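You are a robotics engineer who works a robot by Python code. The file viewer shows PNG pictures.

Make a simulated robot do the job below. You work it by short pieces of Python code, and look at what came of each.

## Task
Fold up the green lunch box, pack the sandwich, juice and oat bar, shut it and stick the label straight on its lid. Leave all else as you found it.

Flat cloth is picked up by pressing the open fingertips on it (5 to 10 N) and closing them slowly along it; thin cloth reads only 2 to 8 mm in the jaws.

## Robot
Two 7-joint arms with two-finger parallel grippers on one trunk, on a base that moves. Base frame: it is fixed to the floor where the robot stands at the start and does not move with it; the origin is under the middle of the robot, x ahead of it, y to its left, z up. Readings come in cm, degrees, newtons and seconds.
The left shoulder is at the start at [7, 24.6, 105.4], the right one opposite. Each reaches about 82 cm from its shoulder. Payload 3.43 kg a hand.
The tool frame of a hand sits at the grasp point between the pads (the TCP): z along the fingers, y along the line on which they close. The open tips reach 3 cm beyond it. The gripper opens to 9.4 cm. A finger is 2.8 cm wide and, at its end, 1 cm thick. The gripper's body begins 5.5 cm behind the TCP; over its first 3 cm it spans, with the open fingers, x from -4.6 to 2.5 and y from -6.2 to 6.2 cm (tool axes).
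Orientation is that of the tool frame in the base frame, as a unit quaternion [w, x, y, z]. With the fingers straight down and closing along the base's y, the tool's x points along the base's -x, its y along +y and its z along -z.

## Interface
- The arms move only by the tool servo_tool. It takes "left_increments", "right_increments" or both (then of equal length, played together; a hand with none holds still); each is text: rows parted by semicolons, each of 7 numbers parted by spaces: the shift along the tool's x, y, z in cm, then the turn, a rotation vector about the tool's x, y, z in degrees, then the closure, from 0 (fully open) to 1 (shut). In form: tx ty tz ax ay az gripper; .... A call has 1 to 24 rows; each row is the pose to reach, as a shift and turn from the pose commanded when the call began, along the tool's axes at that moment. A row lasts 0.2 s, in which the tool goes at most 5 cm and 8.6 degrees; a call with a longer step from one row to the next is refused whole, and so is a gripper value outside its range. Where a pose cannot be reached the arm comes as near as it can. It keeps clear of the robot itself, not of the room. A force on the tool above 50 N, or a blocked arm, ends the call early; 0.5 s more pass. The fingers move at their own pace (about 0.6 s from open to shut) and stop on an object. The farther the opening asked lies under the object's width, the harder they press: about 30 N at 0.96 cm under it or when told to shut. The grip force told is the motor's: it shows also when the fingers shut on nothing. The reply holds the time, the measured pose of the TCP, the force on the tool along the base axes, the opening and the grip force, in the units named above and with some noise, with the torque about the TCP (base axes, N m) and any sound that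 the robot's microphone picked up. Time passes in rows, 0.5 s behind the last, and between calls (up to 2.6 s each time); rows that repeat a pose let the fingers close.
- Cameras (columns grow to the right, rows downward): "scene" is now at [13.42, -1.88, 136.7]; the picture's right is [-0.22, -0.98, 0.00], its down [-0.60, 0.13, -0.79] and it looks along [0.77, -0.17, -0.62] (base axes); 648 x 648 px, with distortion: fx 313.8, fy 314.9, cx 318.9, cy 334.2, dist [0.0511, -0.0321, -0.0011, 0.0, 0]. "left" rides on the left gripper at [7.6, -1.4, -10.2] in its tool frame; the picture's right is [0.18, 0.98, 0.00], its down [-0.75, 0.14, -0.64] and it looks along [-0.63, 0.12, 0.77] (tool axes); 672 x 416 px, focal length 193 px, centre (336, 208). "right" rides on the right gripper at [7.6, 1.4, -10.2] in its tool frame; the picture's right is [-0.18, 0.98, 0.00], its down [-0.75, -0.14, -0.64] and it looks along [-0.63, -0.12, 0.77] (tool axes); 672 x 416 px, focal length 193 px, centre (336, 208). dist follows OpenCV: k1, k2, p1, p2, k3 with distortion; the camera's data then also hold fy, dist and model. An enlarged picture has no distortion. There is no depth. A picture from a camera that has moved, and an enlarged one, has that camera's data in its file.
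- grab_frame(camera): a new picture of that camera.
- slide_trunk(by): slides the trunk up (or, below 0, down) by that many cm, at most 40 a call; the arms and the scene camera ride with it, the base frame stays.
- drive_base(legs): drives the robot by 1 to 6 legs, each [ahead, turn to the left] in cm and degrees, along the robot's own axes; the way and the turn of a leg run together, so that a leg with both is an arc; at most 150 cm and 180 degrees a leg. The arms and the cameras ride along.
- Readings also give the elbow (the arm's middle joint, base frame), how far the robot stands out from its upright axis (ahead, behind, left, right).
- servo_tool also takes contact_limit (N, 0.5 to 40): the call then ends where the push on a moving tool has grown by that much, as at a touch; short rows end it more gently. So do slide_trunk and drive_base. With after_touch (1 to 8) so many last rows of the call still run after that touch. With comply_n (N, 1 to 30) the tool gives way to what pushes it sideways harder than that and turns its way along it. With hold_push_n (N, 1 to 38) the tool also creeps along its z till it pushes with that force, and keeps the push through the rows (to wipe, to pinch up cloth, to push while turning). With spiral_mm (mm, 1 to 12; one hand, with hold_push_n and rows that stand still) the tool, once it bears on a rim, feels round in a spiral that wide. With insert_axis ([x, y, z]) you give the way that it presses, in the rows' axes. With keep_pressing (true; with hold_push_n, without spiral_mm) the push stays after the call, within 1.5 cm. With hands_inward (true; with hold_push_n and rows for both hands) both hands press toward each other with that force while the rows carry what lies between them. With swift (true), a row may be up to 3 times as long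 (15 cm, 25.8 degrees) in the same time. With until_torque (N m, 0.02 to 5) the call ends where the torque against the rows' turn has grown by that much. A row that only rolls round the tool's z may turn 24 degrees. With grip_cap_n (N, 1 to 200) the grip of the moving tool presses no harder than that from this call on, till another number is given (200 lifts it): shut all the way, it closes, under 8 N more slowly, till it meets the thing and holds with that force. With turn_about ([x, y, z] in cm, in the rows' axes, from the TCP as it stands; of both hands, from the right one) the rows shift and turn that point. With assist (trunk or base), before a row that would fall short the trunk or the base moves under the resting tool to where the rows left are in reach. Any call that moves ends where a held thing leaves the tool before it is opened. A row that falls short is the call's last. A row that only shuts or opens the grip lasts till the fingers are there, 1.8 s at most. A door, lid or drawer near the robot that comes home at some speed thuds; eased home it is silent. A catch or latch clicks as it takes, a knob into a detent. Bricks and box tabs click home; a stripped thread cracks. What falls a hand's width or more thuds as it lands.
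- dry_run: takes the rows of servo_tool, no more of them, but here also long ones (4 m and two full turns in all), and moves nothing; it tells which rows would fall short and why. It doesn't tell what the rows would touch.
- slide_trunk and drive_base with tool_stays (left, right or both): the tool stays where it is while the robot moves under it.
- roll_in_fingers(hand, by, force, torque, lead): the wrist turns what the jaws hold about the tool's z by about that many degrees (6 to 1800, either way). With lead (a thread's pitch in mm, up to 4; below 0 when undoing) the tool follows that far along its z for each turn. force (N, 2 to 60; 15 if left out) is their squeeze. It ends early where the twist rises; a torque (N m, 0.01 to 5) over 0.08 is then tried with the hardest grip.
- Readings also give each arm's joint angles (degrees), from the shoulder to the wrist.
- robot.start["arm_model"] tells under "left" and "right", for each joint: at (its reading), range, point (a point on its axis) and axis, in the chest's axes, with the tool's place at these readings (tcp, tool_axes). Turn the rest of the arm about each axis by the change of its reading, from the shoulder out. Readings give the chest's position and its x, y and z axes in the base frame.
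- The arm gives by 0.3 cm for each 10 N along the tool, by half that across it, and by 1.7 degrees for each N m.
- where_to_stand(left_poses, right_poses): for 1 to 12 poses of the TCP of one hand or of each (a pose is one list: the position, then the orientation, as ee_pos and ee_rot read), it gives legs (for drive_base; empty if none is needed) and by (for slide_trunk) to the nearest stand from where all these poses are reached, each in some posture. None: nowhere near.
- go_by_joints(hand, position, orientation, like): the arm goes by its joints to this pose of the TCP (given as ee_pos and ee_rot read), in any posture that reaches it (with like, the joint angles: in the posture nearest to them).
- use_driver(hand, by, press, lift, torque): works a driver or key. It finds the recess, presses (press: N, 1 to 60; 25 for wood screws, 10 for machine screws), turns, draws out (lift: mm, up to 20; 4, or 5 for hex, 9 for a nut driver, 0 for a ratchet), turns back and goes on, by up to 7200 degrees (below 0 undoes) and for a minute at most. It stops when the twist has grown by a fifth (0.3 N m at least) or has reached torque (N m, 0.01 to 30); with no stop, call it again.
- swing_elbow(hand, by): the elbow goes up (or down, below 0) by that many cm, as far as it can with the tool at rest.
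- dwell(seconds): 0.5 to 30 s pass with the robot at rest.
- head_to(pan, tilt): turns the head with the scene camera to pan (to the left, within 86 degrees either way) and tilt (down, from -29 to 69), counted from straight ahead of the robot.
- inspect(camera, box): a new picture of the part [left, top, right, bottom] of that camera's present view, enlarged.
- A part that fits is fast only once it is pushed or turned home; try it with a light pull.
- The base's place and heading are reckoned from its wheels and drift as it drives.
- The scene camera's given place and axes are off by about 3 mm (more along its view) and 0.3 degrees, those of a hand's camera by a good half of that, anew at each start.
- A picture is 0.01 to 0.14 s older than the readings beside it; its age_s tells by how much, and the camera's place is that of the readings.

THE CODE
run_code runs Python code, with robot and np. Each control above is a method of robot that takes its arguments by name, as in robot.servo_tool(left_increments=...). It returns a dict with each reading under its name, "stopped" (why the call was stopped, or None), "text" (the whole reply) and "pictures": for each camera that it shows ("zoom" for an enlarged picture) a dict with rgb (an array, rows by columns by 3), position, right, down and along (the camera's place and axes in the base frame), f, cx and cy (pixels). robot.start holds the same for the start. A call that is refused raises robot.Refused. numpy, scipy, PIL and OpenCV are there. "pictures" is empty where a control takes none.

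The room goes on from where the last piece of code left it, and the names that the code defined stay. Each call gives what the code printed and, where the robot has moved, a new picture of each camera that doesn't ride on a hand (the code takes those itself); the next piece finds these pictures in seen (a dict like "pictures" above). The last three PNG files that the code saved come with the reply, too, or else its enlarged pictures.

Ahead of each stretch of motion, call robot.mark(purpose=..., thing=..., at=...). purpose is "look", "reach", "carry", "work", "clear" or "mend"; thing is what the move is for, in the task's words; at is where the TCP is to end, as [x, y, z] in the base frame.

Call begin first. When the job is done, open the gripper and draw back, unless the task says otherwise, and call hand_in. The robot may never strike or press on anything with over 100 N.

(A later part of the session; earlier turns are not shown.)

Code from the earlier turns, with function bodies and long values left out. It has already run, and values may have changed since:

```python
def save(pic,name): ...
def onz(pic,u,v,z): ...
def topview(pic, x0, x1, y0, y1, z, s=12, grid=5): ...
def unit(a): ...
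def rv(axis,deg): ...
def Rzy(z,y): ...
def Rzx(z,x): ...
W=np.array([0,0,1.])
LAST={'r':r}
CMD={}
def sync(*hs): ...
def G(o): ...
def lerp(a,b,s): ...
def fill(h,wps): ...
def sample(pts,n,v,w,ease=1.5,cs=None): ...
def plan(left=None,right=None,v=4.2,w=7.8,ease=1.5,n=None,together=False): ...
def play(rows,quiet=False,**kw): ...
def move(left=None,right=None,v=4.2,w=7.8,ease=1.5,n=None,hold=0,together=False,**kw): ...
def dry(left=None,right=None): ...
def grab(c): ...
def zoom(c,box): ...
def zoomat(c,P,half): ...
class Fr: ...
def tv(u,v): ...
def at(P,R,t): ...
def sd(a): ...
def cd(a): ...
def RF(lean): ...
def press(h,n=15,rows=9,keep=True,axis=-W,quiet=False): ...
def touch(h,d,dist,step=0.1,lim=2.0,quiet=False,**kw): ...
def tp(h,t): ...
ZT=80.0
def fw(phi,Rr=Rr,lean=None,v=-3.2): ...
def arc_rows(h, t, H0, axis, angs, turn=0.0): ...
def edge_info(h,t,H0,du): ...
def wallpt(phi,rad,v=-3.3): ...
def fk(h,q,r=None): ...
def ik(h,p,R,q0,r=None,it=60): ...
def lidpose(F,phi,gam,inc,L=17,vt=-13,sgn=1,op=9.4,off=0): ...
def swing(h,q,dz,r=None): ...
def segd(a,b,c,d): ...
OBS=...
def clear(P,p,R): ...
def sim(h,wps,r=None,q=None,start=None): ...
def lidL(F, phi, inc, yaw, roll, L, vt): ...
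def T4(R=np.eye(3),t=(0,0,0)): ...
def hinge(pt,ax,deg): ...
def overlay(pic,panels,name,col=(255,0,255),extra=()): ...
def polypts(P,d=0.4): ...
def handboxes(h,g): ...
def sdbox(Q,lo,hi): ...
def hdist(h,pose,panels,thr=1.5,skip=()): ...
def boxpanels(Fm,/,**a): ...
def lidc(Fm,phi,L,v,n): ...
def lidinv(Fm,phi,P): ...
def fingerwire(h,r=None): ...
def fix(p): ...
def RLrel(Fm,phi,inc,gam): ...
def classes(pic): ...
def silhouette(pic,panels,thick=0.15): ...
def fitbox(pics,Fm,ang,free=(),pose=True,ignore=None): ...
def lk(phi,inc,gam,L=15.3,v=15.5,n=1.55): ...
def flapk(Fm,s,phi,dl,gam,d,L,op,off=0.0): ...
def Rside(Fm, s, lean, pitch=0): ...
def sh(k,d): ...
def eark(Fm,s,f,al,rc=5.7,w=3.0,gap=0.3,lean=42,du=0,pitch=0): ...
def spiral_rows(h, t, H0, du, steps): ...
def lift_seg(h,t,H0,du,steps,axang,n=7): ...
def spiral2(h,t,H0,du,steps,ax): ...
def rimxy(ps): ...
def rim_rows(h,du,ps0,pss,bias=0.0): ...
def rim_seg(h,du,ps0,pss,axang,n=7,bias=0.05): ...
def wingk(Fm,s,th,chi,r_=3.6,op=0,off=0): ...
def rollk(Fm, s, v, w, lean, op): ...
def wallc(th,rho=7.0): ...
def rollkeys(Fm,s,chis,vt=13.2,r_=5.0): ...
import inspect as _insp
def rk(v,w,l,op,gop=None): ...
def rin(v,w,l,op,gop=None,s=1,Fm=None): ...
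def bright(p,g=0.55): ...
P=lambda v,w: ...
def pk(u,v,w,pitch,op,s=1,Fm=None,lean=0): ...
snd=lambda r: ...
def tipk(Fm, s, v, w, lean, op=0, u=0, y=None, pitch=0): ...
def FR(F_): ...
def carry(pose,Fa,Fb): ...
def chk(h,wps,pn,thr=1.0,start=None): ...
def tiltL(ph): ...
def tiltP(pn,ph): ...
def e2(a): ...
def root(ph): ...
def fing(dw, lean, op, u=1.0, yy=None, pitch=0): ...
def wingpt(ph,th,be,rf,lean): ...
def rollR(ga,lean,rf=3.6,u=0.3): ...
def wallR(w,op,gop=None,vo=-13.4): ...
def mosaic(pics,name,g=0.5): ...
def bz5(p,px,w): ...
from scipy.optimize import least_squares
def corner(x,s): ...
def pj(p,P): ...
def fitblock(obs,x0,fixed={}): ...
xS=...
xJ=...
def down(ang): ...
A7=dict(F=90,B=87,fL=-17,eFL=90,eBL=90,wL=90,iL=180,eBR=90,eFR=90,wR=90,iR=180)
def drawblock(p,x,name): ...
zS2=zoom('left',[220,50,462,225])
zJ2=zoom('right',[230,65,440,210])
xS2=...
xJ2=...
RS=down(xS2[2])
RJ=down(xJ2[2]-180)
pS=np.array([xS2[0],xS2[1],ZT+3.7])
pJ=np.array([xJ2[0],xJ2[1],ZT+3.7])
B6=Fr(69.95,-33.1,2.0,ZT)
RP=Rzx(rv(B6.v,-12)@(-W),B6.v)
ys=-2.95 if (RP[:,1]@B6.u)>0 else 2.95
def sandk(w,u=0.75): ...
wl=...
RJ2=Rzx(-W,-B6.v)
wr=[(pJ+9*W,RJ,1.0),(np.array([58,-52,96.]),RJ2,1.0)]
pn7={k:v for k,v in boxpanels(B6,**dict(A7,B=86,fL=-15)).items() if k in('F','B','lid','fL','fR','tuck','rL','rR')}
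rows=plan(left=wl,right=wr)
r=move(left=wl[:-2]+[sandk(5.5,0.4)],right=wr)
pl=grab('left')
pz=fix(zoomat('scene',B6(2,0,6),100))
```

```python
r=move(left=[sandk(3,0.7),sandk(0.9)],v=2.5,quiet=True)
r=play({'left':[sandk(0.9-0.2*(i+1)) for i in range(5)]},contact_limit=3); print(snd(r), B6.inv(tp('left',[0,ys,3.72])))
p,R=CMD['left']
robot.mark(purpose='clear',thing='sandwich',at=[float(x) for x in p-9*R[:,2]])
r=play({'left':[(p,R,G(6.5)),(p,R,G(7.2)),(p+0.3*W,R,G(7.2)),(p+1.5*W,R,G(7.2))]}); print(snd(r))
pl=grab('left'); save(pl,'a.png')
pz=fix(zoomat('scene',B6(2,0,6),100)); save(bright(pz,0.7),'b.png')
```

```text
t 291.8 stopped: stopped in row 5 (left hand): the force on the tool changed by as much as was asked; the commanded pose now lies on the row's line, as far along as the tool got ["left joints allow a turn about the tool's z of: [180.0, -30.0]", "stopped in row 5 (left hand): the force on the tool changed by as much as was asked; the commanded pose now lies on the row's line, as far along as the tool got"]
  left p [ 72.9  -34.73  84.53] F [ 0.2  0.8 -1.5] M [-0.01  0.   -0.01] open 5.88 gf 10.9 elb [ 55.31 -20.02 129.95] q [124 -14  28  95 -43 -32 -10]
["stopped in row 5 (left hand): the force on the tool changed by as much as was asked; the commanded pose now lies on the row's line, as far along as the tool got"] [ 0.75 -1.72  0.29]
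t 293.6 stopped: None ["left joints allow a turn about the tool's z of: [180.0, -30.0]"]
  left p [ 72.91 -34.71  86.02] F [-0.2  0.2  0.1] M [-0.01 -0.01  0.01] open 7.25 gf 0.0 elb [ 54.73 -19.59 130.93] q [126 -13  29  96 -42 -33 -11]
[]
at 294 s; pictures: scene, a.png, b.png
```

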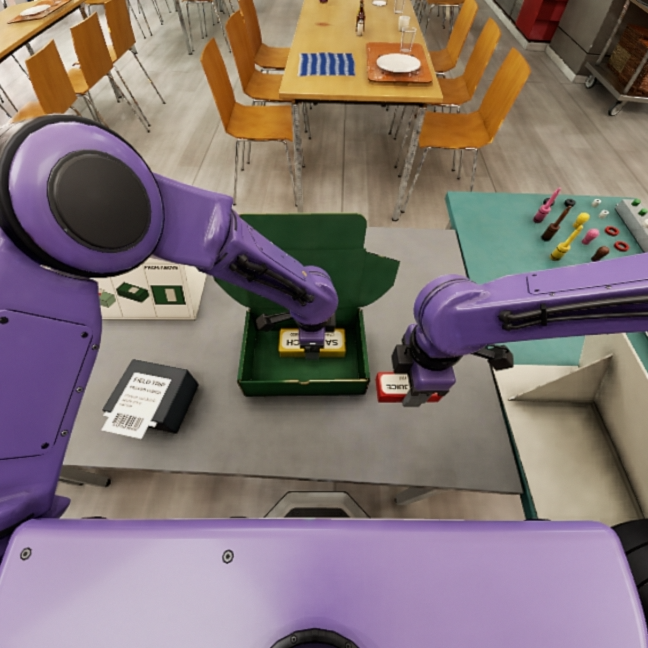

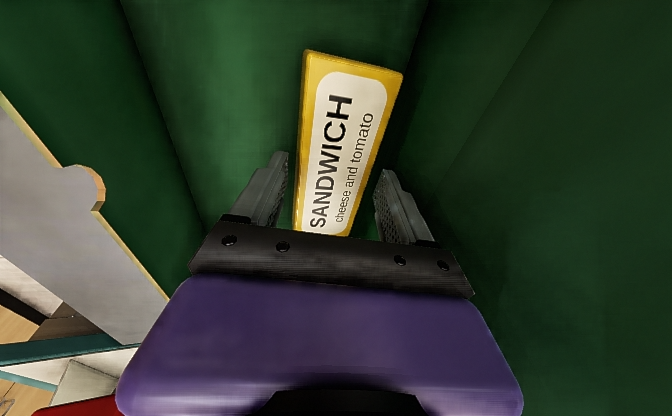

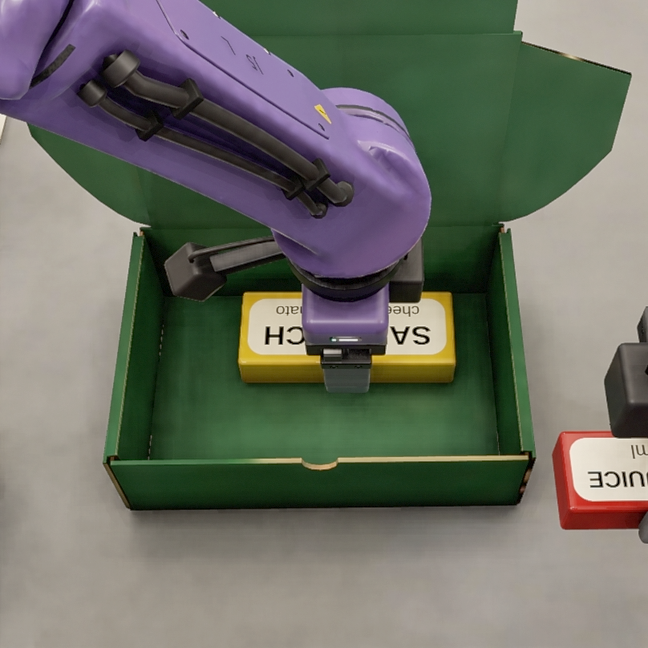

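```python
print('sandwich front',B6.inv(onz(pz,240,382,ZT+0.25)),B6.inv(onz(pz,454,382,ZT+0.25)),'floor back',B6.inv(onz(pz,200,296,ZT+0.25)))
sync('left'); p,R=CMD['left']
RT=down(181.3)
wl=[(p+7.5*W-1.6*B6.u,R,G(7.2)),(np.array([64,-22,98.5]),down(125),G(6.5)),(np.array([58,-14,100.]),RT,G(6))]
def juk(w,u=-3.05): return (B6(u,-3.4,w+3.75),RJ2,1.0)
wr=[(np.array([58,-52,96.]),RJ2,1.0),(B6(-4.5,-8,15.2),RJ2,1.0),juk(7.5),juk(4.2)]
chk('left',wl,pn7,1.5); chk('right',wr+[juk(0.25)],pn7,1.5); sim('left',wl); sim('right',wr+[juk(0.25)])
rl=plan(left=wl)['left']; rr_=plan(right=wr[1:],v=3.2)['right']
d=5; N=max(len(rl),len(rr_)+d)
rowsL=rl+[rl[-1]]*(N-len(rl)); rowsR=[(*CMD['right'],1.0)]*d+rr_; rowsR+= [rowsR[-1]]*(N-len(rowsR))
print(N,[round(float(np.linalg.norm(a[0]-b[0]))) for a,b in zip(rowsL,rowsR)])
robot.mark(purpose='carry',thing='juice',at=[float(x) for x in juk(0.25)[0]])
if min(np.linalg.norm(a[0]-b[0]) for a,b in zip(rowsL,rowsR))>18:
    r=play({'left':rowsL,'right':rowsR}); print(snd(r))
    pr=grab('right'); save(bright(pr,0.7),'a.png')
    pz=fix(zoomat('scene',B6(2,0,6),100)); save(bright(pz,0.7),'b.png')
```

```text
sandwich front [0.72 6.09 0.25] [ 0.54 -9.32  0.25] floor back [8.13 9.52 0.25]
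0 {('f+', 'B'): 0.97, ('k+', 'lid'): 1.39, ('k+', 'B'): 1.44}
1 {}
2 {}
0 {}
1 {}
2 {}
3 {}
4 {('f+', 'table'): 1.0, ('f-', 'table'): 1.0, ('body', 'F'): 1.45}
left p [ 71.31 -34.77  93.52] err 0.00 q [137  -7  35 104 -36 -41 -11] elb [ 52.13 -16.91 135.94] wr [ 67.47 -34.93 112.13] (np.float64(22.0), 'cam', 'disp1')
left p [ 64.  -22.   98.5] err 0.00 q [154  12  25 124 -21 -48   1] elb [ 45.6   -6.89 141.18] wr [ 64.  -22.  117.5] (np.float64(21.0), 'hand', 'disp1')
left p [ 58. -14. 100.] err 1.76 q [169  16   8 140 -17 -43  41] elb [ 38.82  -4.67 143.64] wr [ 58.05 -14.   117.75] (np.float64(19.2), 'hand', 'disp1')
right p [ 58. -52.  96.] err 0.00 q [137  44  41 139 -56 -69   5] elb [ 48.99 -79.76 131.59] wr [ 58.   -51.99 115.  ] (np.float64(19.8), 'upper', 'nbtop')
right p [ 65.73 -41.25  95.2 ] err 0.00 q [124  20  53 113 -48 -69   3] elb [ 56.28 -68.9  130.74] wr [ 65.73 -41.24 114.2 ] (np.float64(20.3), 'upper', 'nbtop')
right p [ 67.02 -36.6   91.25] err 0.00 q [116  11  53 103 -50 -66   4] elb [ 58.61 -63.86 127.95] wr [ 67.02 -36.6  110.25] (np.float64(21.0), 'upper', 'nbtop')
right p [ 67.02 -36.6   87.95] err 0.00 q [113   9  51 102 -54 -62   4] elb [ 59.35 -63.04 126.16] wr [ 67.02 -36.6  106.95] (np.float64(21.0), 'upper', 'nbtop')
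right p [ 67.02 -36.6   84.  ] err 0.00 q [108   7  49  99 -58 -59   5] elb [ 60.09 -62.01 123.82] wr [ 67.02 -36.6  103.  ] (np.float64(21.0), 'upper', 'nbtop')
16 [24, 23, 22, 24, 25, 26, 26, 25, 24, 23, 22, 22, 24, 26, 27, 27]
t 297.6 stopped: None ["left joints allow a turn about the tool's z of: [270.0, -120.0]", "right joints allow a turn about the tool's z of: [160.0, -190.0]"]
  left p [ 58.03 -13.92  99.92] F [0.5 0.3 0.4] M [-0.03 -0.03 -0.01] open 6.11 gf 0.0 elb [ 37.93  -0.55 142.25] q [170  24  11 140 -28 -48  53]
  right p [ 67.09 -36.46  87.99] F [ 0.3  0.  -1.2] M [-0.03  0.   -0.01] open 4.57 gf 11.4 elb [ 59.16 -63.33 125.98] q [113   9  51 101 -54 -62   4]
[]
at 298 s; pictures: scene, a.png, b.png
```

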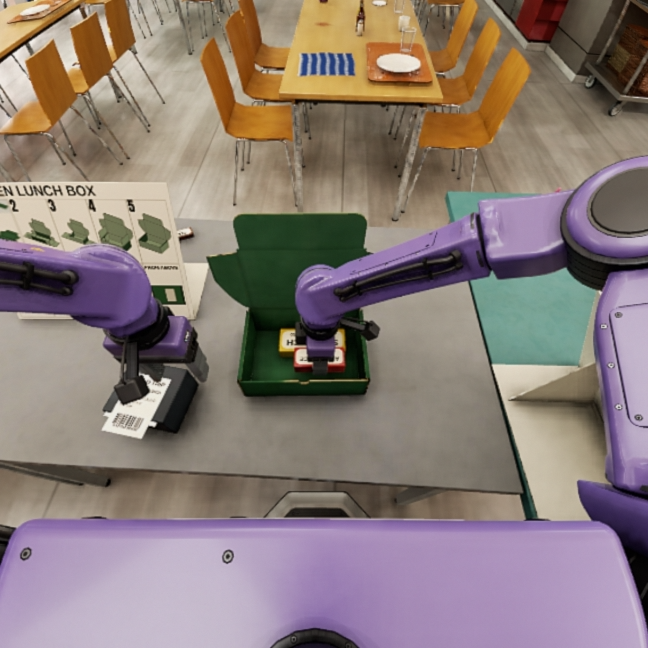

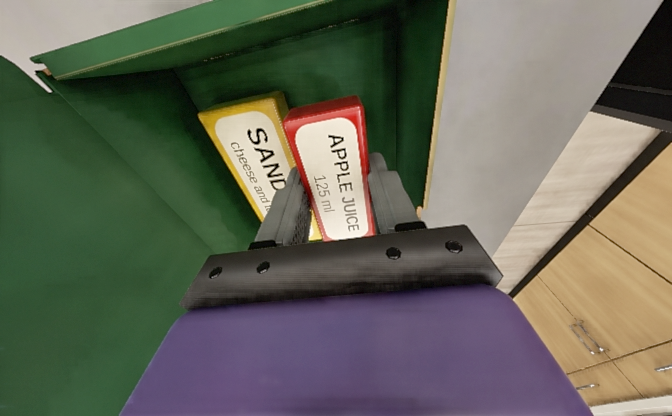

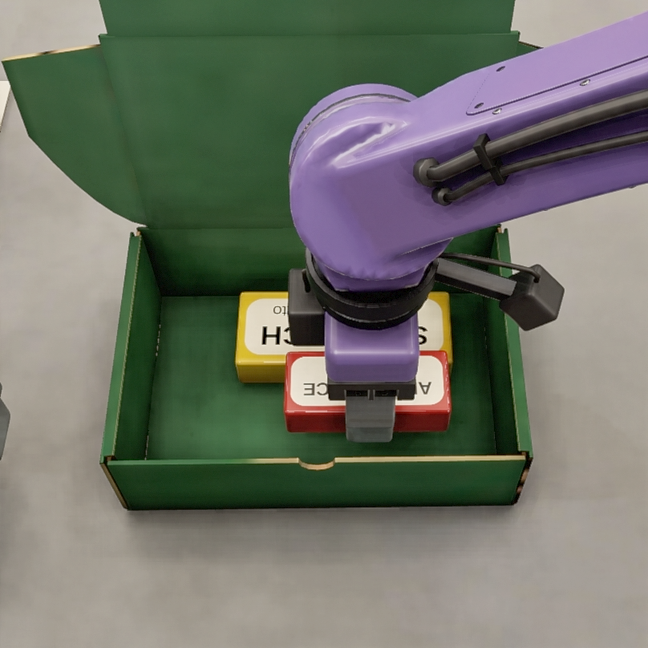

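```python
r=move(right=[juk(0.9,-3.1)],v=2.2,quiet=True,contact_limit=4); print(r['stopped'])
if not r['stopped']:
    r=play({'right':[juk(0.9-0.2*(i+1),-3.1) for i in range(5)]},contact_limit=3); print(snd(r), B6.inv(tp('right',[0,0,3.75])))
    p,R=CMD['right']; p1=p-0.12*B6.u
    robot.mark(purpose='clear',thing='juice',at=[58,-56,100])
    RT2=down(181.3)
    r=play({'right':[(p1,R,G(5.3)),(p1,R,G(5.3)),(p1+0.8*W,R,G(5.3)),(p1+2.5*W,R,G(5.3)),(p1+5*W,R,G(5.3))]}); print(snd(r))
    pr=grab('right'); save(bright(pr,0.7),'a.png')
    pz=fix(zoomat('scene',B6(2,0,6),100)); save(bright(pz,0.7),'b.png')
```

```text
None
t 301.2 stopped: stopped in row 5 (right hand): the force on the tool changed by as much as was asked; the commanded pose now lies on the row's line, as far along as the tool got ["right joints allow a turn about the tool's z of: [160.0, -190.0]", "stopped in row 5 (right hand): the force on the tool changed by as much as was asked; the commanded pose now lies on the row's line, as far along as the tool got"]
  right p [ 67.17 -36.67  84.24] F [-0.2  0.2 -1.5] M [ 0.03 -0.04 -0.01] open 4.57 gf 11.4 elb [ 60.09 -61.97 124.39] q [109   6  48  99 -58 -58   4]
["stopped in row 5 (right hand): the force on the tool changed by as much as was asked; the commanded pose now lies on the row's line, as far along as the tool got"] [-2.9  -3.46  0.49]
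t 302.8 stopped: None ["right joints allow a turn about the tool's z of: [150.0, -190.0]"]
  right p [ 67.03 -36.81  89.15] F [0.7 0.  0.3] M [-0.01  0.01  0.  ] open 5.28 gf 0.1 elb [ 58.83 -63.01 127.52] q [115   9  50 102 -51 -62   3]
[]
at 303 s; pictures: scene, a.png, b.png
```

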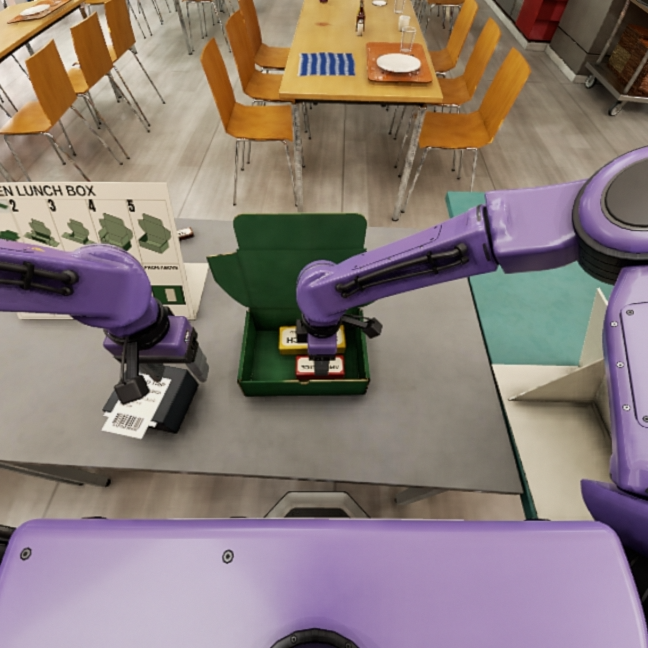

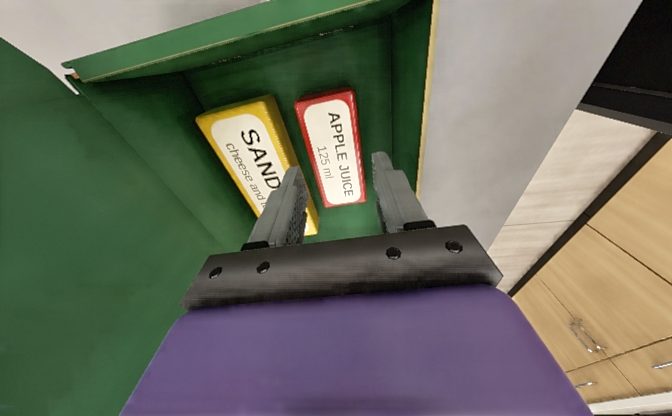

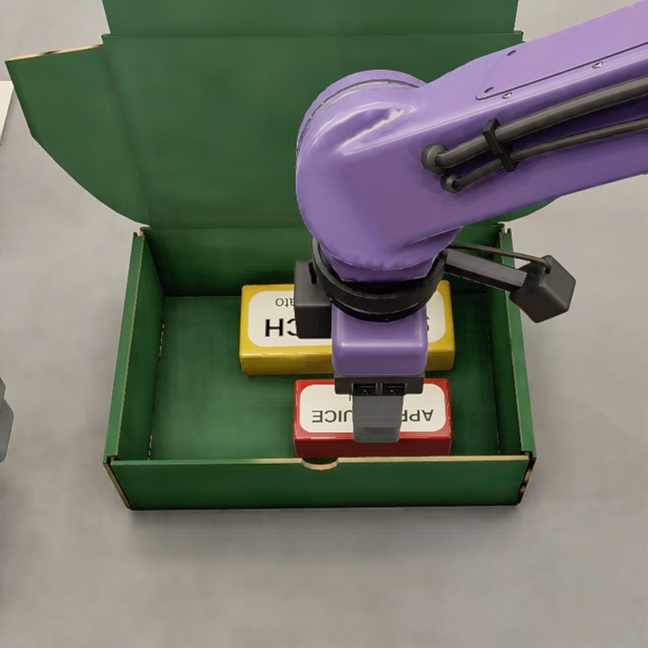

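```python
sync('right'); p,R=CMD['right']
wr=[(p+5.5*W,R,G(5.3)),(np.array([59,-54,99.]),down(195),G(3))]
sim('right',wr)
r=move(right=wr); print(snd(r))
pz=fix(zoomat('scene',B6(0,0,4),100)); save(bright(pz,0.7),'a.png')
xS3=None
robot.mark(purpose='look',thing='way round the table to the oat bar',at=[58,-14,100])
r=robot.head_to(pan=62,tilt=38); LAST['r']=r
print(r['text'][-420:])
```

```text
right p [ 67.03 -36.81  94.65] err 0.00 q [121  12  54 104 -44 -68   3] elb [ 57.45 -64.43 130.25] wr [ 67.03 -36.86 113.65] (np.float64(21.0), 'upper', 'nbtop')
right p [ 59. -54.  99.] err 0.00 q [159  30  25 138 -38 -54  59] elb [ 43.92 -74.71 139.69] wr [ 59. -54. 118.] (np.float64(21.0), 'upper', 'nbtop')
t 306.1 stopped: None ["right joints allow a turn about the tool's z of: [160.0, -260.0]"]
  right p [ 59.04 -53.75  99.11] F [ 0.4  0.1 -0.2] M [-0.03  0.   -0.01] open 3.08 gf 0.1 elb [ 44.09 -75.27 139.52] q [158  31  25 138 -39 -55  60]
[]
ight_opening: 3.08
right_finger_force: 0.0
right_joint angles: [158.2, 31.2, 25.4, 137.9, -39.2, -55.1, 60.0]
right_elbow: [44.09, -75.27, 139.52]
trunk travel left (down, up): [-74.8, 9.2]
robot x, y, heading: [24.0, -37.29, 1.3]
stands out: [40.2, 27.2, 42.8, 46.0]
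chest position: [24.27, -37.06, 116.74]
chest axes: [[0.9998, 0.0222, -0.0001], [-0.0222, 0.9998, 0.0], [0.0001, 0.0, 1.0]]
head pan, tilt: [61.9, 38.0]
at 308 s; pictures: scene, a.png
```

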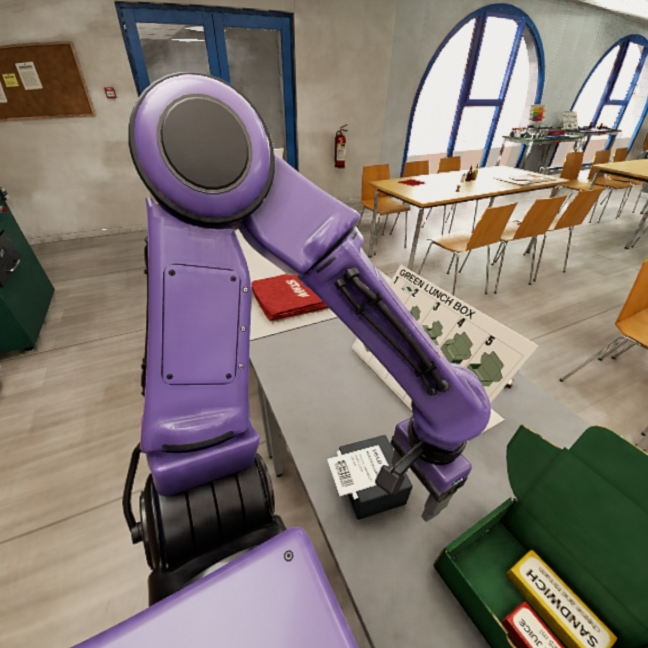

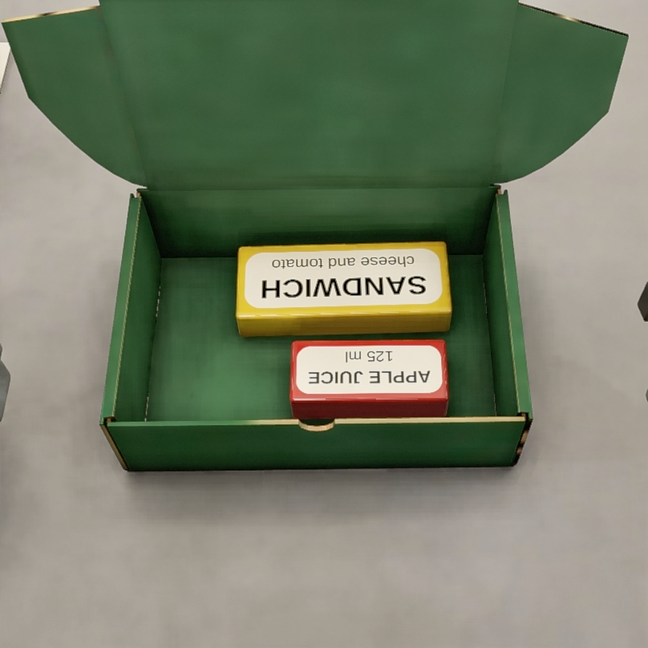

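```python
ps=seen['scene']
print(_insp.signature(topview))
for n,q,z_ in [('white front',(250,340),80),('white far?',(238,235),80),('white back',(345,310),80),('leg',(279,476),0),('cab1',(0,352),0),('cab2',(33,348),0),('cab3',(54,292),0),('wall',(30,245),0),('wall2',(140,228),0),('wall3',(365,215),0),('chair',(560,380),0),('chairs',(485,297),0),('chairs2',(412,275),0),('tleg',(408,270),0),('chairs3',(563,272),0)]:
    print(n,onz(ps,q[0],q[1],z_))
z1=zoom('scene',[200,180,420,400]); save(z1,'a.png')
pl=grab('left'); save(pl,'b.png'); pr=grab('right'); save(pr,'c.png')
```

```text
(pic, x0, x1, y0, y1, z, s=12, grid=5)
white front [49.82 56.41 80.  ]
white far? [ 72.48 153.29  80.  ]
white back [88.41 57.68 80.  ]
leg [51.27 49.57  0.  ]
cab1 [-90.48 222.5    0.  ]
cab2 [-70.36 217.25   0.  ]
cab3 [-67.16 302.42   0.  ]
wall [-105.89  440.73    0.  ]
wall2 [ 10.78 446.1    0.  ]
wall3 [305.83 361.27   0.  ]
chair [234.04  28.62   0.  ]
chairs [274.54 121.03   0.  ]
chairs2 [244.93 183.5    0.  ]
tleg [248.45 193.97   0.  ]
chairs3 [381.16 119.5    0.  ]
at 308 s; pictures: a.png, b.png, c.png
```

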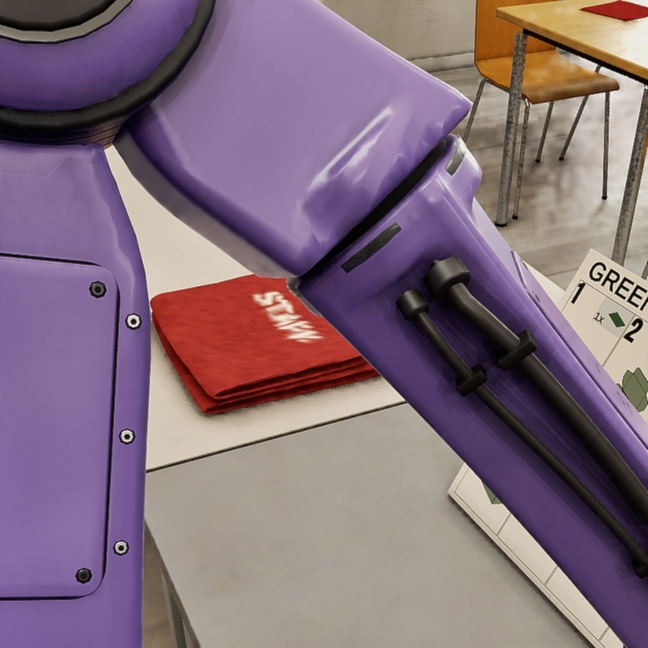

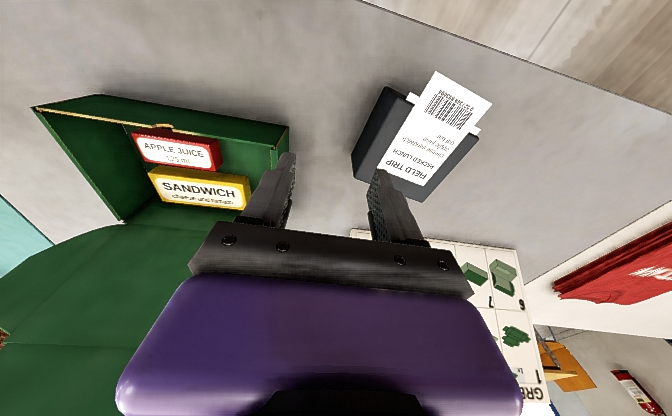

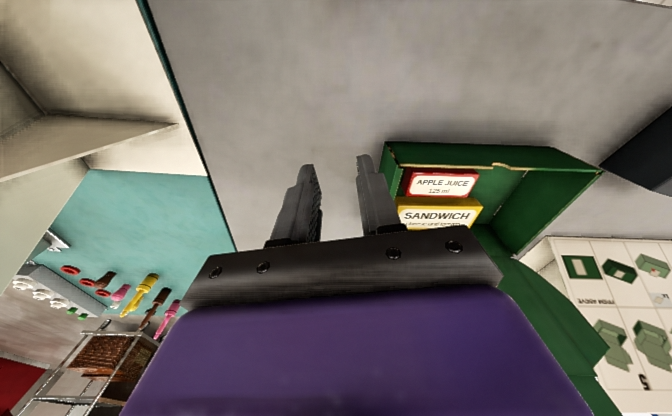

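```python
def camof(h,p,R):
    s=-1 if h=='left' else 1
    return dict(position=p+R@np.array([7.6,1.4*s,-10.2]),right=R@unit([-0.18*s,0.98,0]),down=R@unit([-0.75,-0.14*s,-0.64]),along=R@unit([-0.63,-0.12*s,0.77]),f=193,cx=336,cy=208)
def rayc(c,u,v): return unit(c['along']+c['right']*(u-c['cx'])/c['f']+c['down']*(v-c['cy'])/c['f'])
c1=camof('left',np.array([61.88,23.33,90.69]),down(101.95)); c2=camof('right',np.array([52.89,-25.31,90.78]),down(-79.57))
for c,qs in ((c1,[(185,146),(90,196),(0,245),(190,205),(95,290),(0,376)]),(c2,[(445,72),(520,88),(600,113),(672,126)])):
    print('cam',c['position'])
    for q in qs:
        d=rayc(c,*q); print(q,'az',round(np.degrees(np.arctan2(d[1],d[0])),1),'el',round(np.degrees(np.arcsin(d[2])),1))
cands=[(k,v) for k,v in list(globals().items()) if isinstance(v,dict) and 'rgb' in v and 'position' in v]
for k,v in cands: 
    if v['f']<200: print(k,np.round(v['position']),np.round(v['along'],2),np.round(v['right'],2))
print(robot.start['pictures'].keys(), robot.start.get('stands out'))
mosaic([robot.start['pictures'][k] for k in ('left','right') if k in robot.start['pictures']] or [pl],'a.png',0.6)
print(robot.start['arm_model']['right'])
```

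```text
cam [ 58.94  30.48 100.89]
(185, 146) az -130.8 el -48.2
(90, 196) az -132.6 el -30.0
(0, 245) az -133.3 el -18.7
(190, 205) az -117.8 el -38.5
(95, 290) az -119.8 el -17.5
(0, 376) az -120.7 el -5.5
cam [ 52.89 -33.04 100.98]
(445, 72) az 169.9 el -64.9
(520, 88) az 170.3 el -50.5
(600, 113) az 169.1 el -38.0
(672, 126) az 169.8 el -30.5
Rb [ 83. -52. 100.] [ 0.02  0.64 -0.77] [-1.   -0.02 -0.04]
L1 [ 44.  38. 118.] [ 0.63  0.12 -0.77] [-0.18  0.98  0.  ]
R1 [ 27. -44. 123.] [ 0.63 -0.12 -0.76] [ 0.18  0.98 -0.  ]
R2 [ 76. -53.  95.] [ 0.04  0.65 -0.76] [-1.   -0.   -0.05]
L2 [ 80. -31.  94.] [ 0.67 -0.15 -0.72] [-0.34  0.8  -0.49]
R3 [ 80. -53.  99.] [ 0.04  0.65 -0.76] [-1.   -0.   -0.05]
L3 [ 80. -31.  93.] [ 0.68 -0.16 -0.72] [-0.34  0.8  -0.5 ]
Ra [ 87. -51.  99.] [ 0.02  0.65 -0.76] [-1.   -0.01 -0.04]
L7 [ 84. -20. 100.] [ 0.82 -0.26 -0.51] [-0.15  0.76 -0.63]
R8 [ 62. -53.  94.] [ 0.13  0.63 -0.77] [-0.98  0.22  0.01]
L8 [ 83. -25.  94.] [ 0.84 -0.28 -0.46] [-0.15  0.7  -0.7 ]
L9 [ 64. -32.  99.] [ 0.64  0.02 -0.76] [-0.06  1.   -0.02]
R9 [ 66. -59.  92.] [ 0.19  0.74 -0.65] [-0.96  0.28  0.04]
La [ 65. -24.  93.] [ 0.69 -0.44 -0.58] [-0.12  0.72 -0.68]
pl [ 50. -16. 110.] [ 0.63  0.13 -0.77] [-0.21  0.98 -0.  ]
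pr [ 51. -54. 109.] [ 0.64  0.05 -0.76] [-0.07  1.    0.  ]
dict_keys(['scene', 'right', 'left']) [57.8, 27.2, 53.9, 59.8]
{'at': [121.6, 96.47, 88.33, 115.85, -5.28, -163.87, 96.2], 'range': [[-66.0, 170.0], [-23.0, 147.0], [-147.0, 147.0], [2.0, 144.0], [-164.0, 164.0], [-164.0, 164.0], [-172.0, 172.0]], 'point': [[6.99, -17.7, 0.01], [6.99, -24.62, 0.01], [6.16, -33.25, -0.5], [6.77, -53.73, -0.23], [16.37, -52.97, 5.31], [34.94, -45.42, 16.04], [34.96, -45.43, 10.54]], 'axis': [[0.0, -1.0, 0.0], [0.5241, 0.0, -0.8517], [-0.0959, -0.9936, -0.059], [-0.4992, -0.0032, 0.8665], [0.8168, 0.332, 0.4718], [0.862, 0.0937, -0.4981], [0.0025, -0.001, -1.0]], 'slides': [False, False, False, False, False, False, False], 'tcp': [34.99, -45.44, -2.96], 'tool_axes': [[-1.0, -0.0008, -0.0025], [-0.0008, 1.0, -0.001], [0.0025, -0.001, -1.0]]}
at 308 s; pictures: a.png
```

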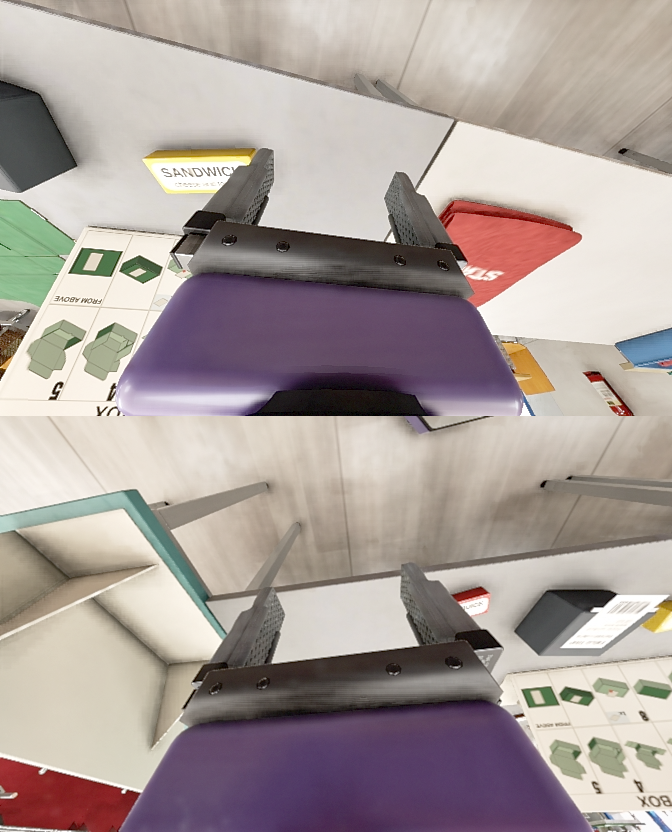

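```python
am=robot.start['arm_model']['left']; Pm=np.array(am['point']); print('upper',np.linalg.norm(Pm[3]-Pm[1]),'fore',np.linalg.norm(Pm[5]-Pm[3]))
s0=robot.start['pictures']['right']
for q in [(268,68),(298,108),(543,68),(568,60)]: print('leg',onz(s0,q[0],q[1],0))
s1=robot.start['pictures']['left']
for q in [(357,75),(378,82),(620,152)]: print('leg',onz(s1,q[0],q[1],0))
print([k for k in LAST['r'] if 'chest' in k or 'robot' in k])
```

```text
upper 29.102008521749838 fore 33.57699361169787
leg [ 29.35 -77.53   0.  ]
leg [ 48.52 -68.88   0.  ]
leg [53.32 50.31  0.  ]
leg [52.12 60.16  0.  ]
leg [52.01 49.63  0.  ]
leg [52.81 59.97  0.  ]
leg [ 59.56 209.68   0.  ]
['robot x, y, heading', 'chest position', 'chest axes']
at 308 s; pictures: none, as the robot has not moved
```

```python
def fake(x,y,hd,z): 
    return {'chest position':[x+0.2,y+0.2,z],'chest axes':[[cd(hd),sd(hd),0],[-sd(hd),cd(hd),0],[0,0,1]]}
def edge_x(y): return 44.0+ (y+74)*0.0375   # table's front edge
ps_=seen['scene']
print('edge',[np.round(onz(ps_,*q,80),1) for q in [(252,365),(310,502),(372,646)]])
def evalstand(h,x,y,hd,z,p,R,verbose=True):
    s=1 if h=='left' else -1
    S=np.array([x+7*cd(hd)-s*24.6*sd(hd),y+7*sd(hd)+s*24.6*cd(hd),z]); Wr=p-19*R[:,2]; d=np.linalg.norm(Wr-S)
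    if d>62.3: return None
    a=(29.1**2-33.58**2+d*d)/(2*d); rad=np.sqrt(29.1**2-a*a); ax=(Wr-S)/d; up=unit(W-ax*(W@ax)); side=np.cross(ax,up); res=[]
    for an in (-30,-15,0,15,30):
        E=S+a*ax+rad*(cd(an)*up+sd(an)*side); res.append(round(min(segd(E,Wr,*OBS['cardtop']),segd(E,Wr,*OBS['cardside'])),1))
    col=max(x+a_*cd(hd)-b_*sd(hd) for a_ in(-10.4,-18) for b_ in(-11,11))
    return round(d,1),res,'col x',round(col,1)
pO=np.array([110.2,4.9,83.25]); RO=down(115+90+90-180)
RO=down(115); 
for st in [(50,-36.7,1.3),(52,-36.7,1.3),(51,-30,0),(51,-20,0),(50,-30,-12),(50,-22,-12),(49,-22,-20),(47,-20,-30)]:
    for z in (118,125.5): print(st,z,evalstand('left',*st,z,pO,RO))
for st in [(38,0,60),(42,-10,45),(45,-5,35),(50,10,15)]:
    print(st,evalstand('right',*st,125.5,pO,RO))
```

```text
edge [array([46.7, 44.1, 80. ]), array([45.3, -1.1, 80. ]), array([ 44.6, -24.6,  80. ])]
(50, -36.7, 1.3) 118 (np.float64(58.5), [np.float64(3.9), np.float64(4.6), np.float64(4.9), np.float64(5.0), np.float64(4.7)], 'col x', np.float64(39.9))
(50, -36.7, 1.3) 125.5 (np.float64(60.9), [np.float64(4.3), np.float64(4.7), np.float64(4.9), np.float64(4.9), np.float64(4.8)], 'col x', np.float64(39.9))
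(52, -36.7, 1.3) 118 (np.float64(56.7), [np.float64(4.8), np.float64(5.6), np.float64(6.0), np.float64(6.1), np.float64(5.9)], 'col x', np.float64(41.9))
(52, -36.7, 1.3) 125.5 (np.float64(59.2), [np.float64(5.4), np.float64(6.0), np.float64(6.3), np.float64(6.4), np.float64(6.3)], 'col x', np.float64(41.9))
(51, -30, 0) 118 (np.float64(55.5), [np.float64(5.3), np.float64(6.1), np.float64(6.5), np.float64(6.4), np.float64(6.1)], 'col x', np.float64(40.6))
(51, -30, 0) 125.5 (np.float64(58.1), [np.float64(6.0), np.float64(6.6), np.float64(6.9), np.float64(6.9), np.float64(6.6)], 'col x', np.float64(40.6))
(51, -20, 0) 118 (np.float64(54.5), [np.float64(6.1), np.float64(6.6), np.float64(6.8), np.float64(6.6), np.float64(6.0)], 'col x', np.float64(40.6))
(51, -20, 0) 125.5 (np.float64(57.1), [np.float64(6.7), np.float64(7.2), np.float64(7.4), np.float64(7.2), np.float64(6.7)], 'col x', np.float64(40.6))
(50, -30, -12) 118 (np.float64(52.2), [np.float64(6.6), np.float64(7.5), np.float64(8.0), np.float64(8.1), np.float64(7.8)], 'col x', np.float64(42.1))
(50, -30, -12) 125.5 (np.float64(54.9), [np.float64(7.5), np.float64(8.2), np.float64(8.7), np.float64(8.7), np.float64(8.5)], 'col x', np.float64(42.1))
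(50, -22, -12) 118 (np.float64(50.9), [np.float64(7.3), np.float64(8.0), np.float64(8.3), np.float64(8.2), np.float64(7.7)], 'col x', np.float64(42.1))
(50, -22, -12) 125.5 (np.float64(53.7), [np.float64(8.2), np.float64(8.8), np.float64(9.1), np.float64(9.0), np.float64(8.6)], 'col x', np.float64(42.1))
(49, -22, -20) 118 (np.float64(49.2), [np.float64(7.8), np.float64(8.6), np.float64(9.0), np.float64(9.0), np.float64(8.5)], 'col x', np.float64(43.0))
(49, -22, -20) 125.5 (np.float64(52.1), [np.float64(8.7), np.float64(9.4), np.float64(9.8), np.float64(9.8), np.float64(9.4)], 'col x', np.float64(43.0))
(47, -20, -30) 118 (np.float64(48.1), [np.float64(8.2), np.float64(9.0), np.float64(9.4), np.float64(9.4), np.float64(9.0)], 'col x', np.float64(43.5))
(47, -20, -30) 125.5 (np.float64(51.0), [np.float64(9.1), np.float64(9.8), np.float64(10.2), np.float64(10.2), np.float64(9.9)], 'col x', np.float64(43.5))
(38, 0, 60) (np.float64(54.0), [np.float64(7.9), np.float64(8.7), np.float64(9.1), np.float64(9.2), np.float64(8.9)], 'col x', np.float64(42.3))
(42, -10, 45) (np.float64(58.2), [np.float64(6.2), np.float64(7.1), np.float64(7.6), np.float64(8.0), np.float64(8.0)], 'col x', np.float64(42.4))
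(45, -5, 35) (np.float64(57.2), [np.float64(6.6), np.float64(7.6), np.float64(8.2), np.float64(8.5), np.float64(8.6)], 'col x', np.float64(42.8))
(50, 10, 15) (np.float64(55.1), [np.float64(7.4), np.float64(8.2), np.float64(8.7), np.float64(8.9), np.float64(8.8)], 'col x', np.float64(42.8))
at 308 s; pictures: none, as the robot has not moved
```

```python
def relp(a,l,z,r=None):
    x,y,hd=(r or LAST['r'])['robot x, y, heading']; return np.array([x+a*cd(hd)-l*sd(hd),y+a*sd(hd)+l*cd(hd),z])
pO=np.array([109.2,7.0,83.25])
print(evalstand('left',49.5,-24,-15,125,pO,RO))
robot.mark(purpose='reach',thing='oat bar (behind the card)',at=[float(x) for x in pO])
r=robot.slide_trunk(by=8.3); LAST['r']=r; sync('left','right'); print(r['chest position'],r['stopped'])
kl=(relp(36,27,117),down(160),G(6.5)); kr=(relp(25,-37,111),down(265),1.0)
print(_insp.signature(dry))
sim('left',[kl]); sim('right',[kr])
try: print(dry(left=[kl],right=[kr]))
except Exception as e: print('dry',e)
```

```text
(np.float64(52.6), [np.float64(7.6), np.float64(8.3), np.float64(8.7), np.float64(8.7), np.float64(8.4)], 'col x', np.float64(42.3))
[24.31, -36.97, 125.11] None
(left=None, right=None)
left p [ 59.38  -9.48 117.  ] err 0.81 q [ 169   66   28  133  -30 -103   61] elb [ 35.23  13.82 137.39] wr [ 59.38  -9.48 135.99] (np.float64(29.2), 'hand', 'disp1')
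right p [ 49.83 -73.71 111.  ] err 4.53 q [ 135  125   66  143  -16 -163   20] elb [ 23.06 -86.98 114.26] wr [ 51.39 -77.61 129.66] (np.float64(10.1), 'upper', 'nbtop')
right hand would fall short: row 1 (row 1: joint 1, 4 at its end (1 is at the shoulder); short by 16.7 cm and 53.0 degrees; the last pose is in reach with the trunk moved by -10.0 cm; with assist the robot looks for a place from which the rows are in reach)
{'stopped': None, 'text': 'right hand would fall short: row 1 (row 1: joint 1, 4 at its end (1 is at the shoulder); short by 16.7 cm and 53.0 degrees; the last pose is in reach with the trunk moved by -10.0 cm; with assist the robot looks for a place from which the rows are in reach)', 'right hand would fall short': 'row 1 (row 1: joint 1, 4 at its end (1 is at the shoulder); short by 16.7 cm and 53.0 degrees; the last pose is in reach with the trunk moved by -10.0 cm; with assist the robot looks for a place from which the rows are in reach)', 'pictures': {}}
at 309 s; pictures: scene
```

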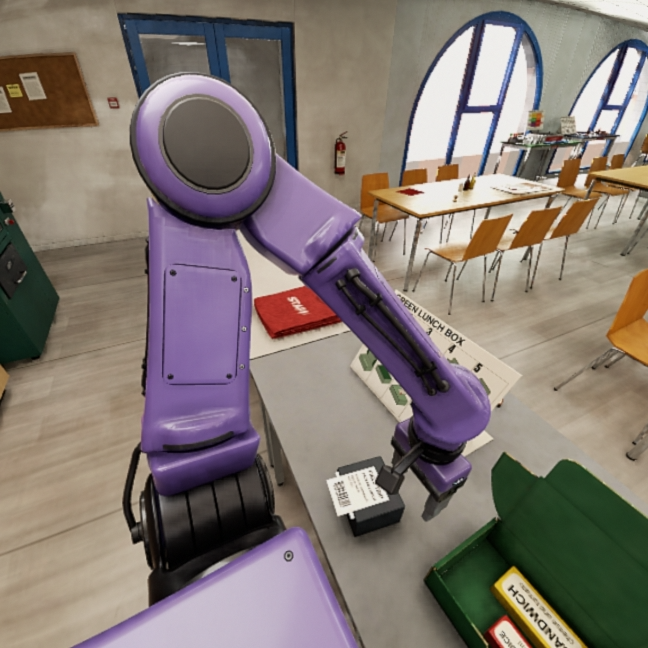

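```python
kl=(relp(38,27,117),down(160),G(6.5)); kr=(relp(38,-32,117),down(255),1.0)
sim('left',[kl]); sim('right',[kr])
d=dry(left=[kl],right=[kr])
if 'short' not in d['text']:
    r=move(left=[kl],right=[kr]); print(snd(r), r['stands out'])
    r=robot.head_to(pan=0,tilt=62); LAST['r']=r
    pr=grab('right'); save(bright(pr,0.6),'a.png')
else: print(d['text'])
```

```text
left p [ 61.38  -9.43 117.  ] err 0.74 q [169  59  25 129 -30 -96  53] elb [ 35.93  12.03 140.4 ] wr [ 61.38  -9.44 135.98] (np.float64(29.1), 'hand', 'disp1')
right p [ 62.72 -68.42 117.  ] err 0.02 q [ 169   77   27  127  -32 -116    7] elb [ 36.59 -89.2  132.47] wr [ 62.72 -68.41 135.99] (np.float64(20.8), 'hand', 'nbtop')
every row is in reach
t 312.1 stopped: None ["left joints allow a turn about the tool's z of: [250.0, -120.0]", "right joints allow a turn about the tool's z of: [160.0, -180.0]"]
  left p [ 61.4   -9.52 117.07] F [0.  0.4 0.6] M [-0.02  0.01  0.  ] open 6.5 gf 0.1 elb [ 36.11  12.1  140.37] q [169  59  25 129 -30 -96  54]
  right p [ 62.64 -68.33 117.01] F [-0.2  0.1  0.8] M [ 0.01  0.01 -0.01] open 0.02 gf 0.0 elb [ 36.95 -89.32 131.63] q [ 163   78   34  127  -31 -118    9]
[] [43.1, 27.2, 56.7, 60.0]
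at 314 s; pictures: scene, a.png
```

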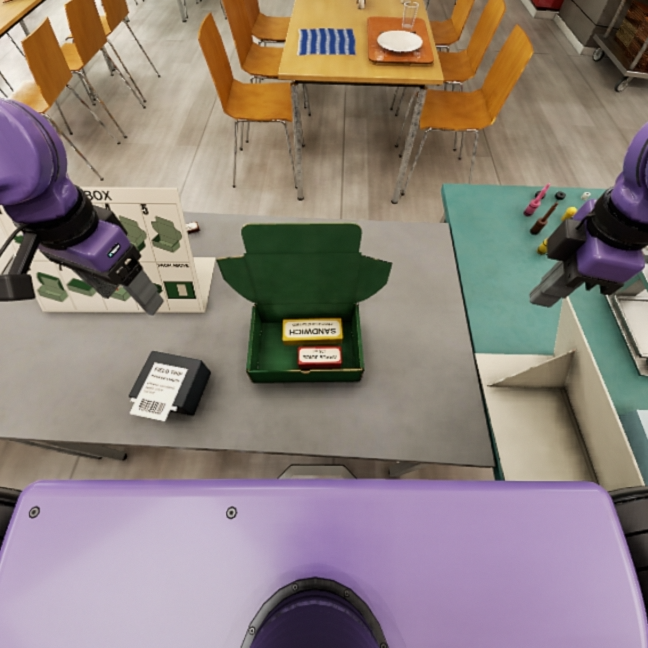

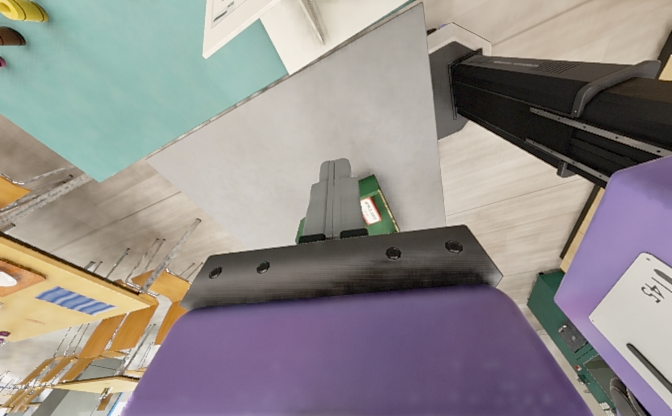

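```python
z=zoom('right',[410,10,672,215]); save(bright(z,0.45),'a.png'); print(z['rgb'].shape, z['position'])
z2=zoom('right',[500,140,672,416]); save(bright(z2,0.7),'b.png')
```

```text
(416, 672, 3) [ 59.41 -75.25 127.22]
at 314 s; pictures: a.png, b.png
```

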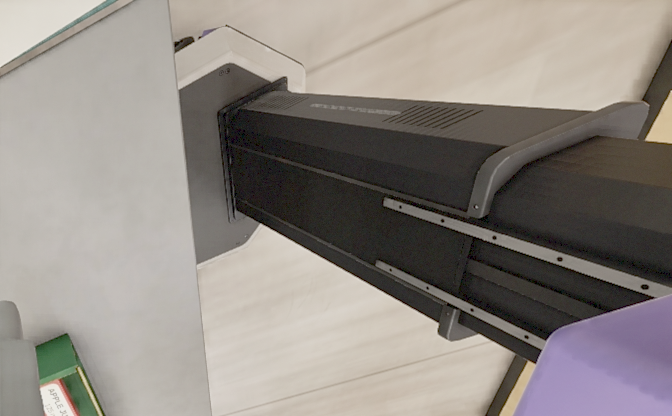

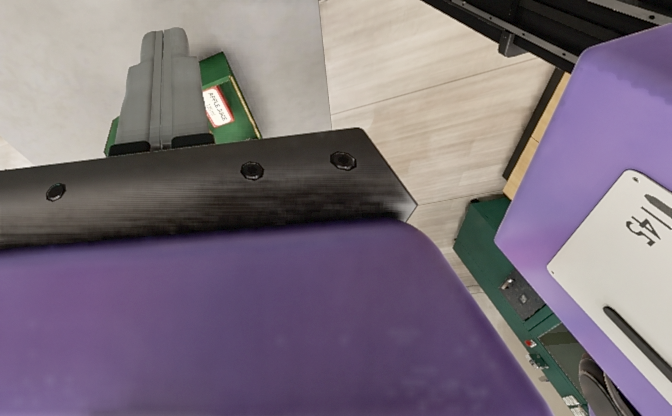

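```python
def sympair(p,qr,ql):
    def f(x): return np.concatenate([pj(p,relp(x[0],-x[1],x[2]))-qr,pj(p,relp(x[0],x[1],x[2]))-ql])
    o=least_squares(f,[-8,8,80.]); return np.round(o.x,1),round(float(np.abs(o.fun).max()),1)
print('collar',sympair(z,(478,217),(447,338)))
print('rails',sympair(z,(385,202),(378,263)))
print('plate',sympair(z,(219,113),(229,221)))
print('base rear corners',sympair(z,(226,27),(199,266)))
print('chest low corners',sympair(z2,(579,57),(497,245)))
print('table edge',[np.round(onz(z,*q,80),1) for q in [(168,2),(190,210),(212,412)]])
```

```text
collar (array([-3.2,  7.6, 86.2]), 1.3)
rails (array([-5.1,  4.4, 71.9]), 0.5)
plate (array([-4.8, 11.8, 26.3]), 0.8)
base rear corners (array([-5.8, 25.8, 21.2]), 31.0)
chest low corners (array([ 13.4,  16. , 109.5]), 4.0)
table edge [array([ 43.9, -73. ,  80. ]), array([ 44.4, -55.1,  80. ]), array([ 45.3, -22.2,  80. ])]
at 314 s; pictures: none, as the robot has not moved
```

```python
COL=[(-4.6,4.9),(-5.3,8.5),(-8,11.3),(-19,11.3),(-22,8),(-4.6,-4.9),(-5.3,-8.5),(-8,-11.3),(-19,-11.3),(-22,-8)]
def edge_x(y): return 45.3+(y+22)*0.027
def colgap(x,y,hd): return min(edge_x(y+a*sd(hd)+b*cd(hd))-(x+a*cd(hd)-b*sd(hd)) for a,b in COL)
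def runlegs(st,legs,n=30):
    x,y,hd=st; g=99
    for d,t in legs:
        for i in range(n):
            hd+=t/n/2; x+=d/n*cd(hd); y+=d/n*sd(hd); hd+=t/n/2; g=min(g,colgap(x,y,hd))
    return (round(x,1),round(y,1),round(hd,1)),round(g,1)
st0=(24,-37.29,1.3)
for legs in ([[0,79],[24.5,-110]],[[0,74],[24,-105]],[[0,70],[6,0],[21,-103]],[[0,75],[10,0],[20.5,-108]],[[0,60],[24,-85]],[[0,45],[24,-62]]):
    st,g=runlegs(st0,legs); print(legs,st,'gap',g)
    for R_ in (RO,rv(np.array([cd(25),sd(25),0]),10)@RO):
        print('    ',np.round(pO-19*R_[:,2]),[float(v) for v in (lambda e:[e[0]]+e[1])(evalstand('left',*st,125,pO,R_))])
```

```text
[[0, 79], [24.5, -110]] (np.float64(42.9), np.float64(-28.4), -29.7) gap 2.9
     [109.   7. 102.] [56.0, 6.2, 7.0, 7.5, 7.7, 7.5]
     [111.   4. 102.] [56.4, 6.8, 7.6, 8.0, 8.1, 7.9]
[[0, 74], [24, -105]] (np.float64(43.2), np.float64(-29.2), -29.7) gap 2.6
     [109.   7. 102.] [56.0, 6.2, 7.0, 7.5, 7.7, 7.6]
     [111.   4. 102.] [56.4, 6.8, 7.6, 8.1, 8.2, 8.0]
[[0, 70], [6, 0], [21, -103]] (np.float64(43.1), np.float64(-25.4), -31.7) gap 2.4
     [109.   7. 102.] [54.6, 6.7, 7.6, 8.0, 8.2, 8.0]
     [111.   4. 102.] [55.2, 7.4, 8.2, 8.6, 8.7, 8.4]
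[[0, 75], [10, 0], [20.5, -108]] (np.float64(42.7), np.float64(-20.9), -31.7) gap 3.0
     [109.   7. 102.] [53.8, 7.1, 7.8, 8.2, 8.3, 8.0]
     [111.   4. 102.] [54.7, 7.7, 8.4, 8.8, 8.7, 8.4]
[[0, 60], [24, -85]] (np.float64(44.7), np.float64(-30.2), -23.7) gap 2.1
     [109.   7. 102.] [56.1, 6.2, 6.9, 7.4, 7.6, 7.5]
     [111.   4. 102.] [56.6, 6.7, 7.5, 8.0, 8.0, 7.8]
[[0, 45], [24, -62]] (np.float64(46.0), np.float64(-31.3), -15.7) gap 2.1
     [109.   7. 102.] [57.2, 5.7, 6.3, 6.8, 6.9, 6.8]
     [111.   4. 102.] [57.7, 6.1, 6.9, 7.2, 7.3, 7.0]
at 314 s; pictures: none, as the robot has not moved
```

```python
legs=[[0,66],[23,-95]]; print(runlegs(st0,legs))
robot.mark(purpose='reach',thing='oat bar (behind the card)',at=[float(x) for x in pO])
r=robot.drive_base(legs=legs); LAST['r']=r; sync('left','right')
print(r['stopped'],snd(r),r['robot x, y, heading'],r['left_ee_pos'],r['right_ee_pos'])
pr=grab('right'); save(bright(pr,0.6),'a.png'); pl=grab('left'); save(pl,'b.png')
```

```text
((np.float64(43.2), np.float64(-30.4), -27.7), np.float64(2.8))
None ['cut short: leg 2'] [43.97, -29.64, -27.0] [89.53, -23.09, 116.91] [62.66, -75.53, 117.13]
at 321 s; pictures: scene, a.png, b.png
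```

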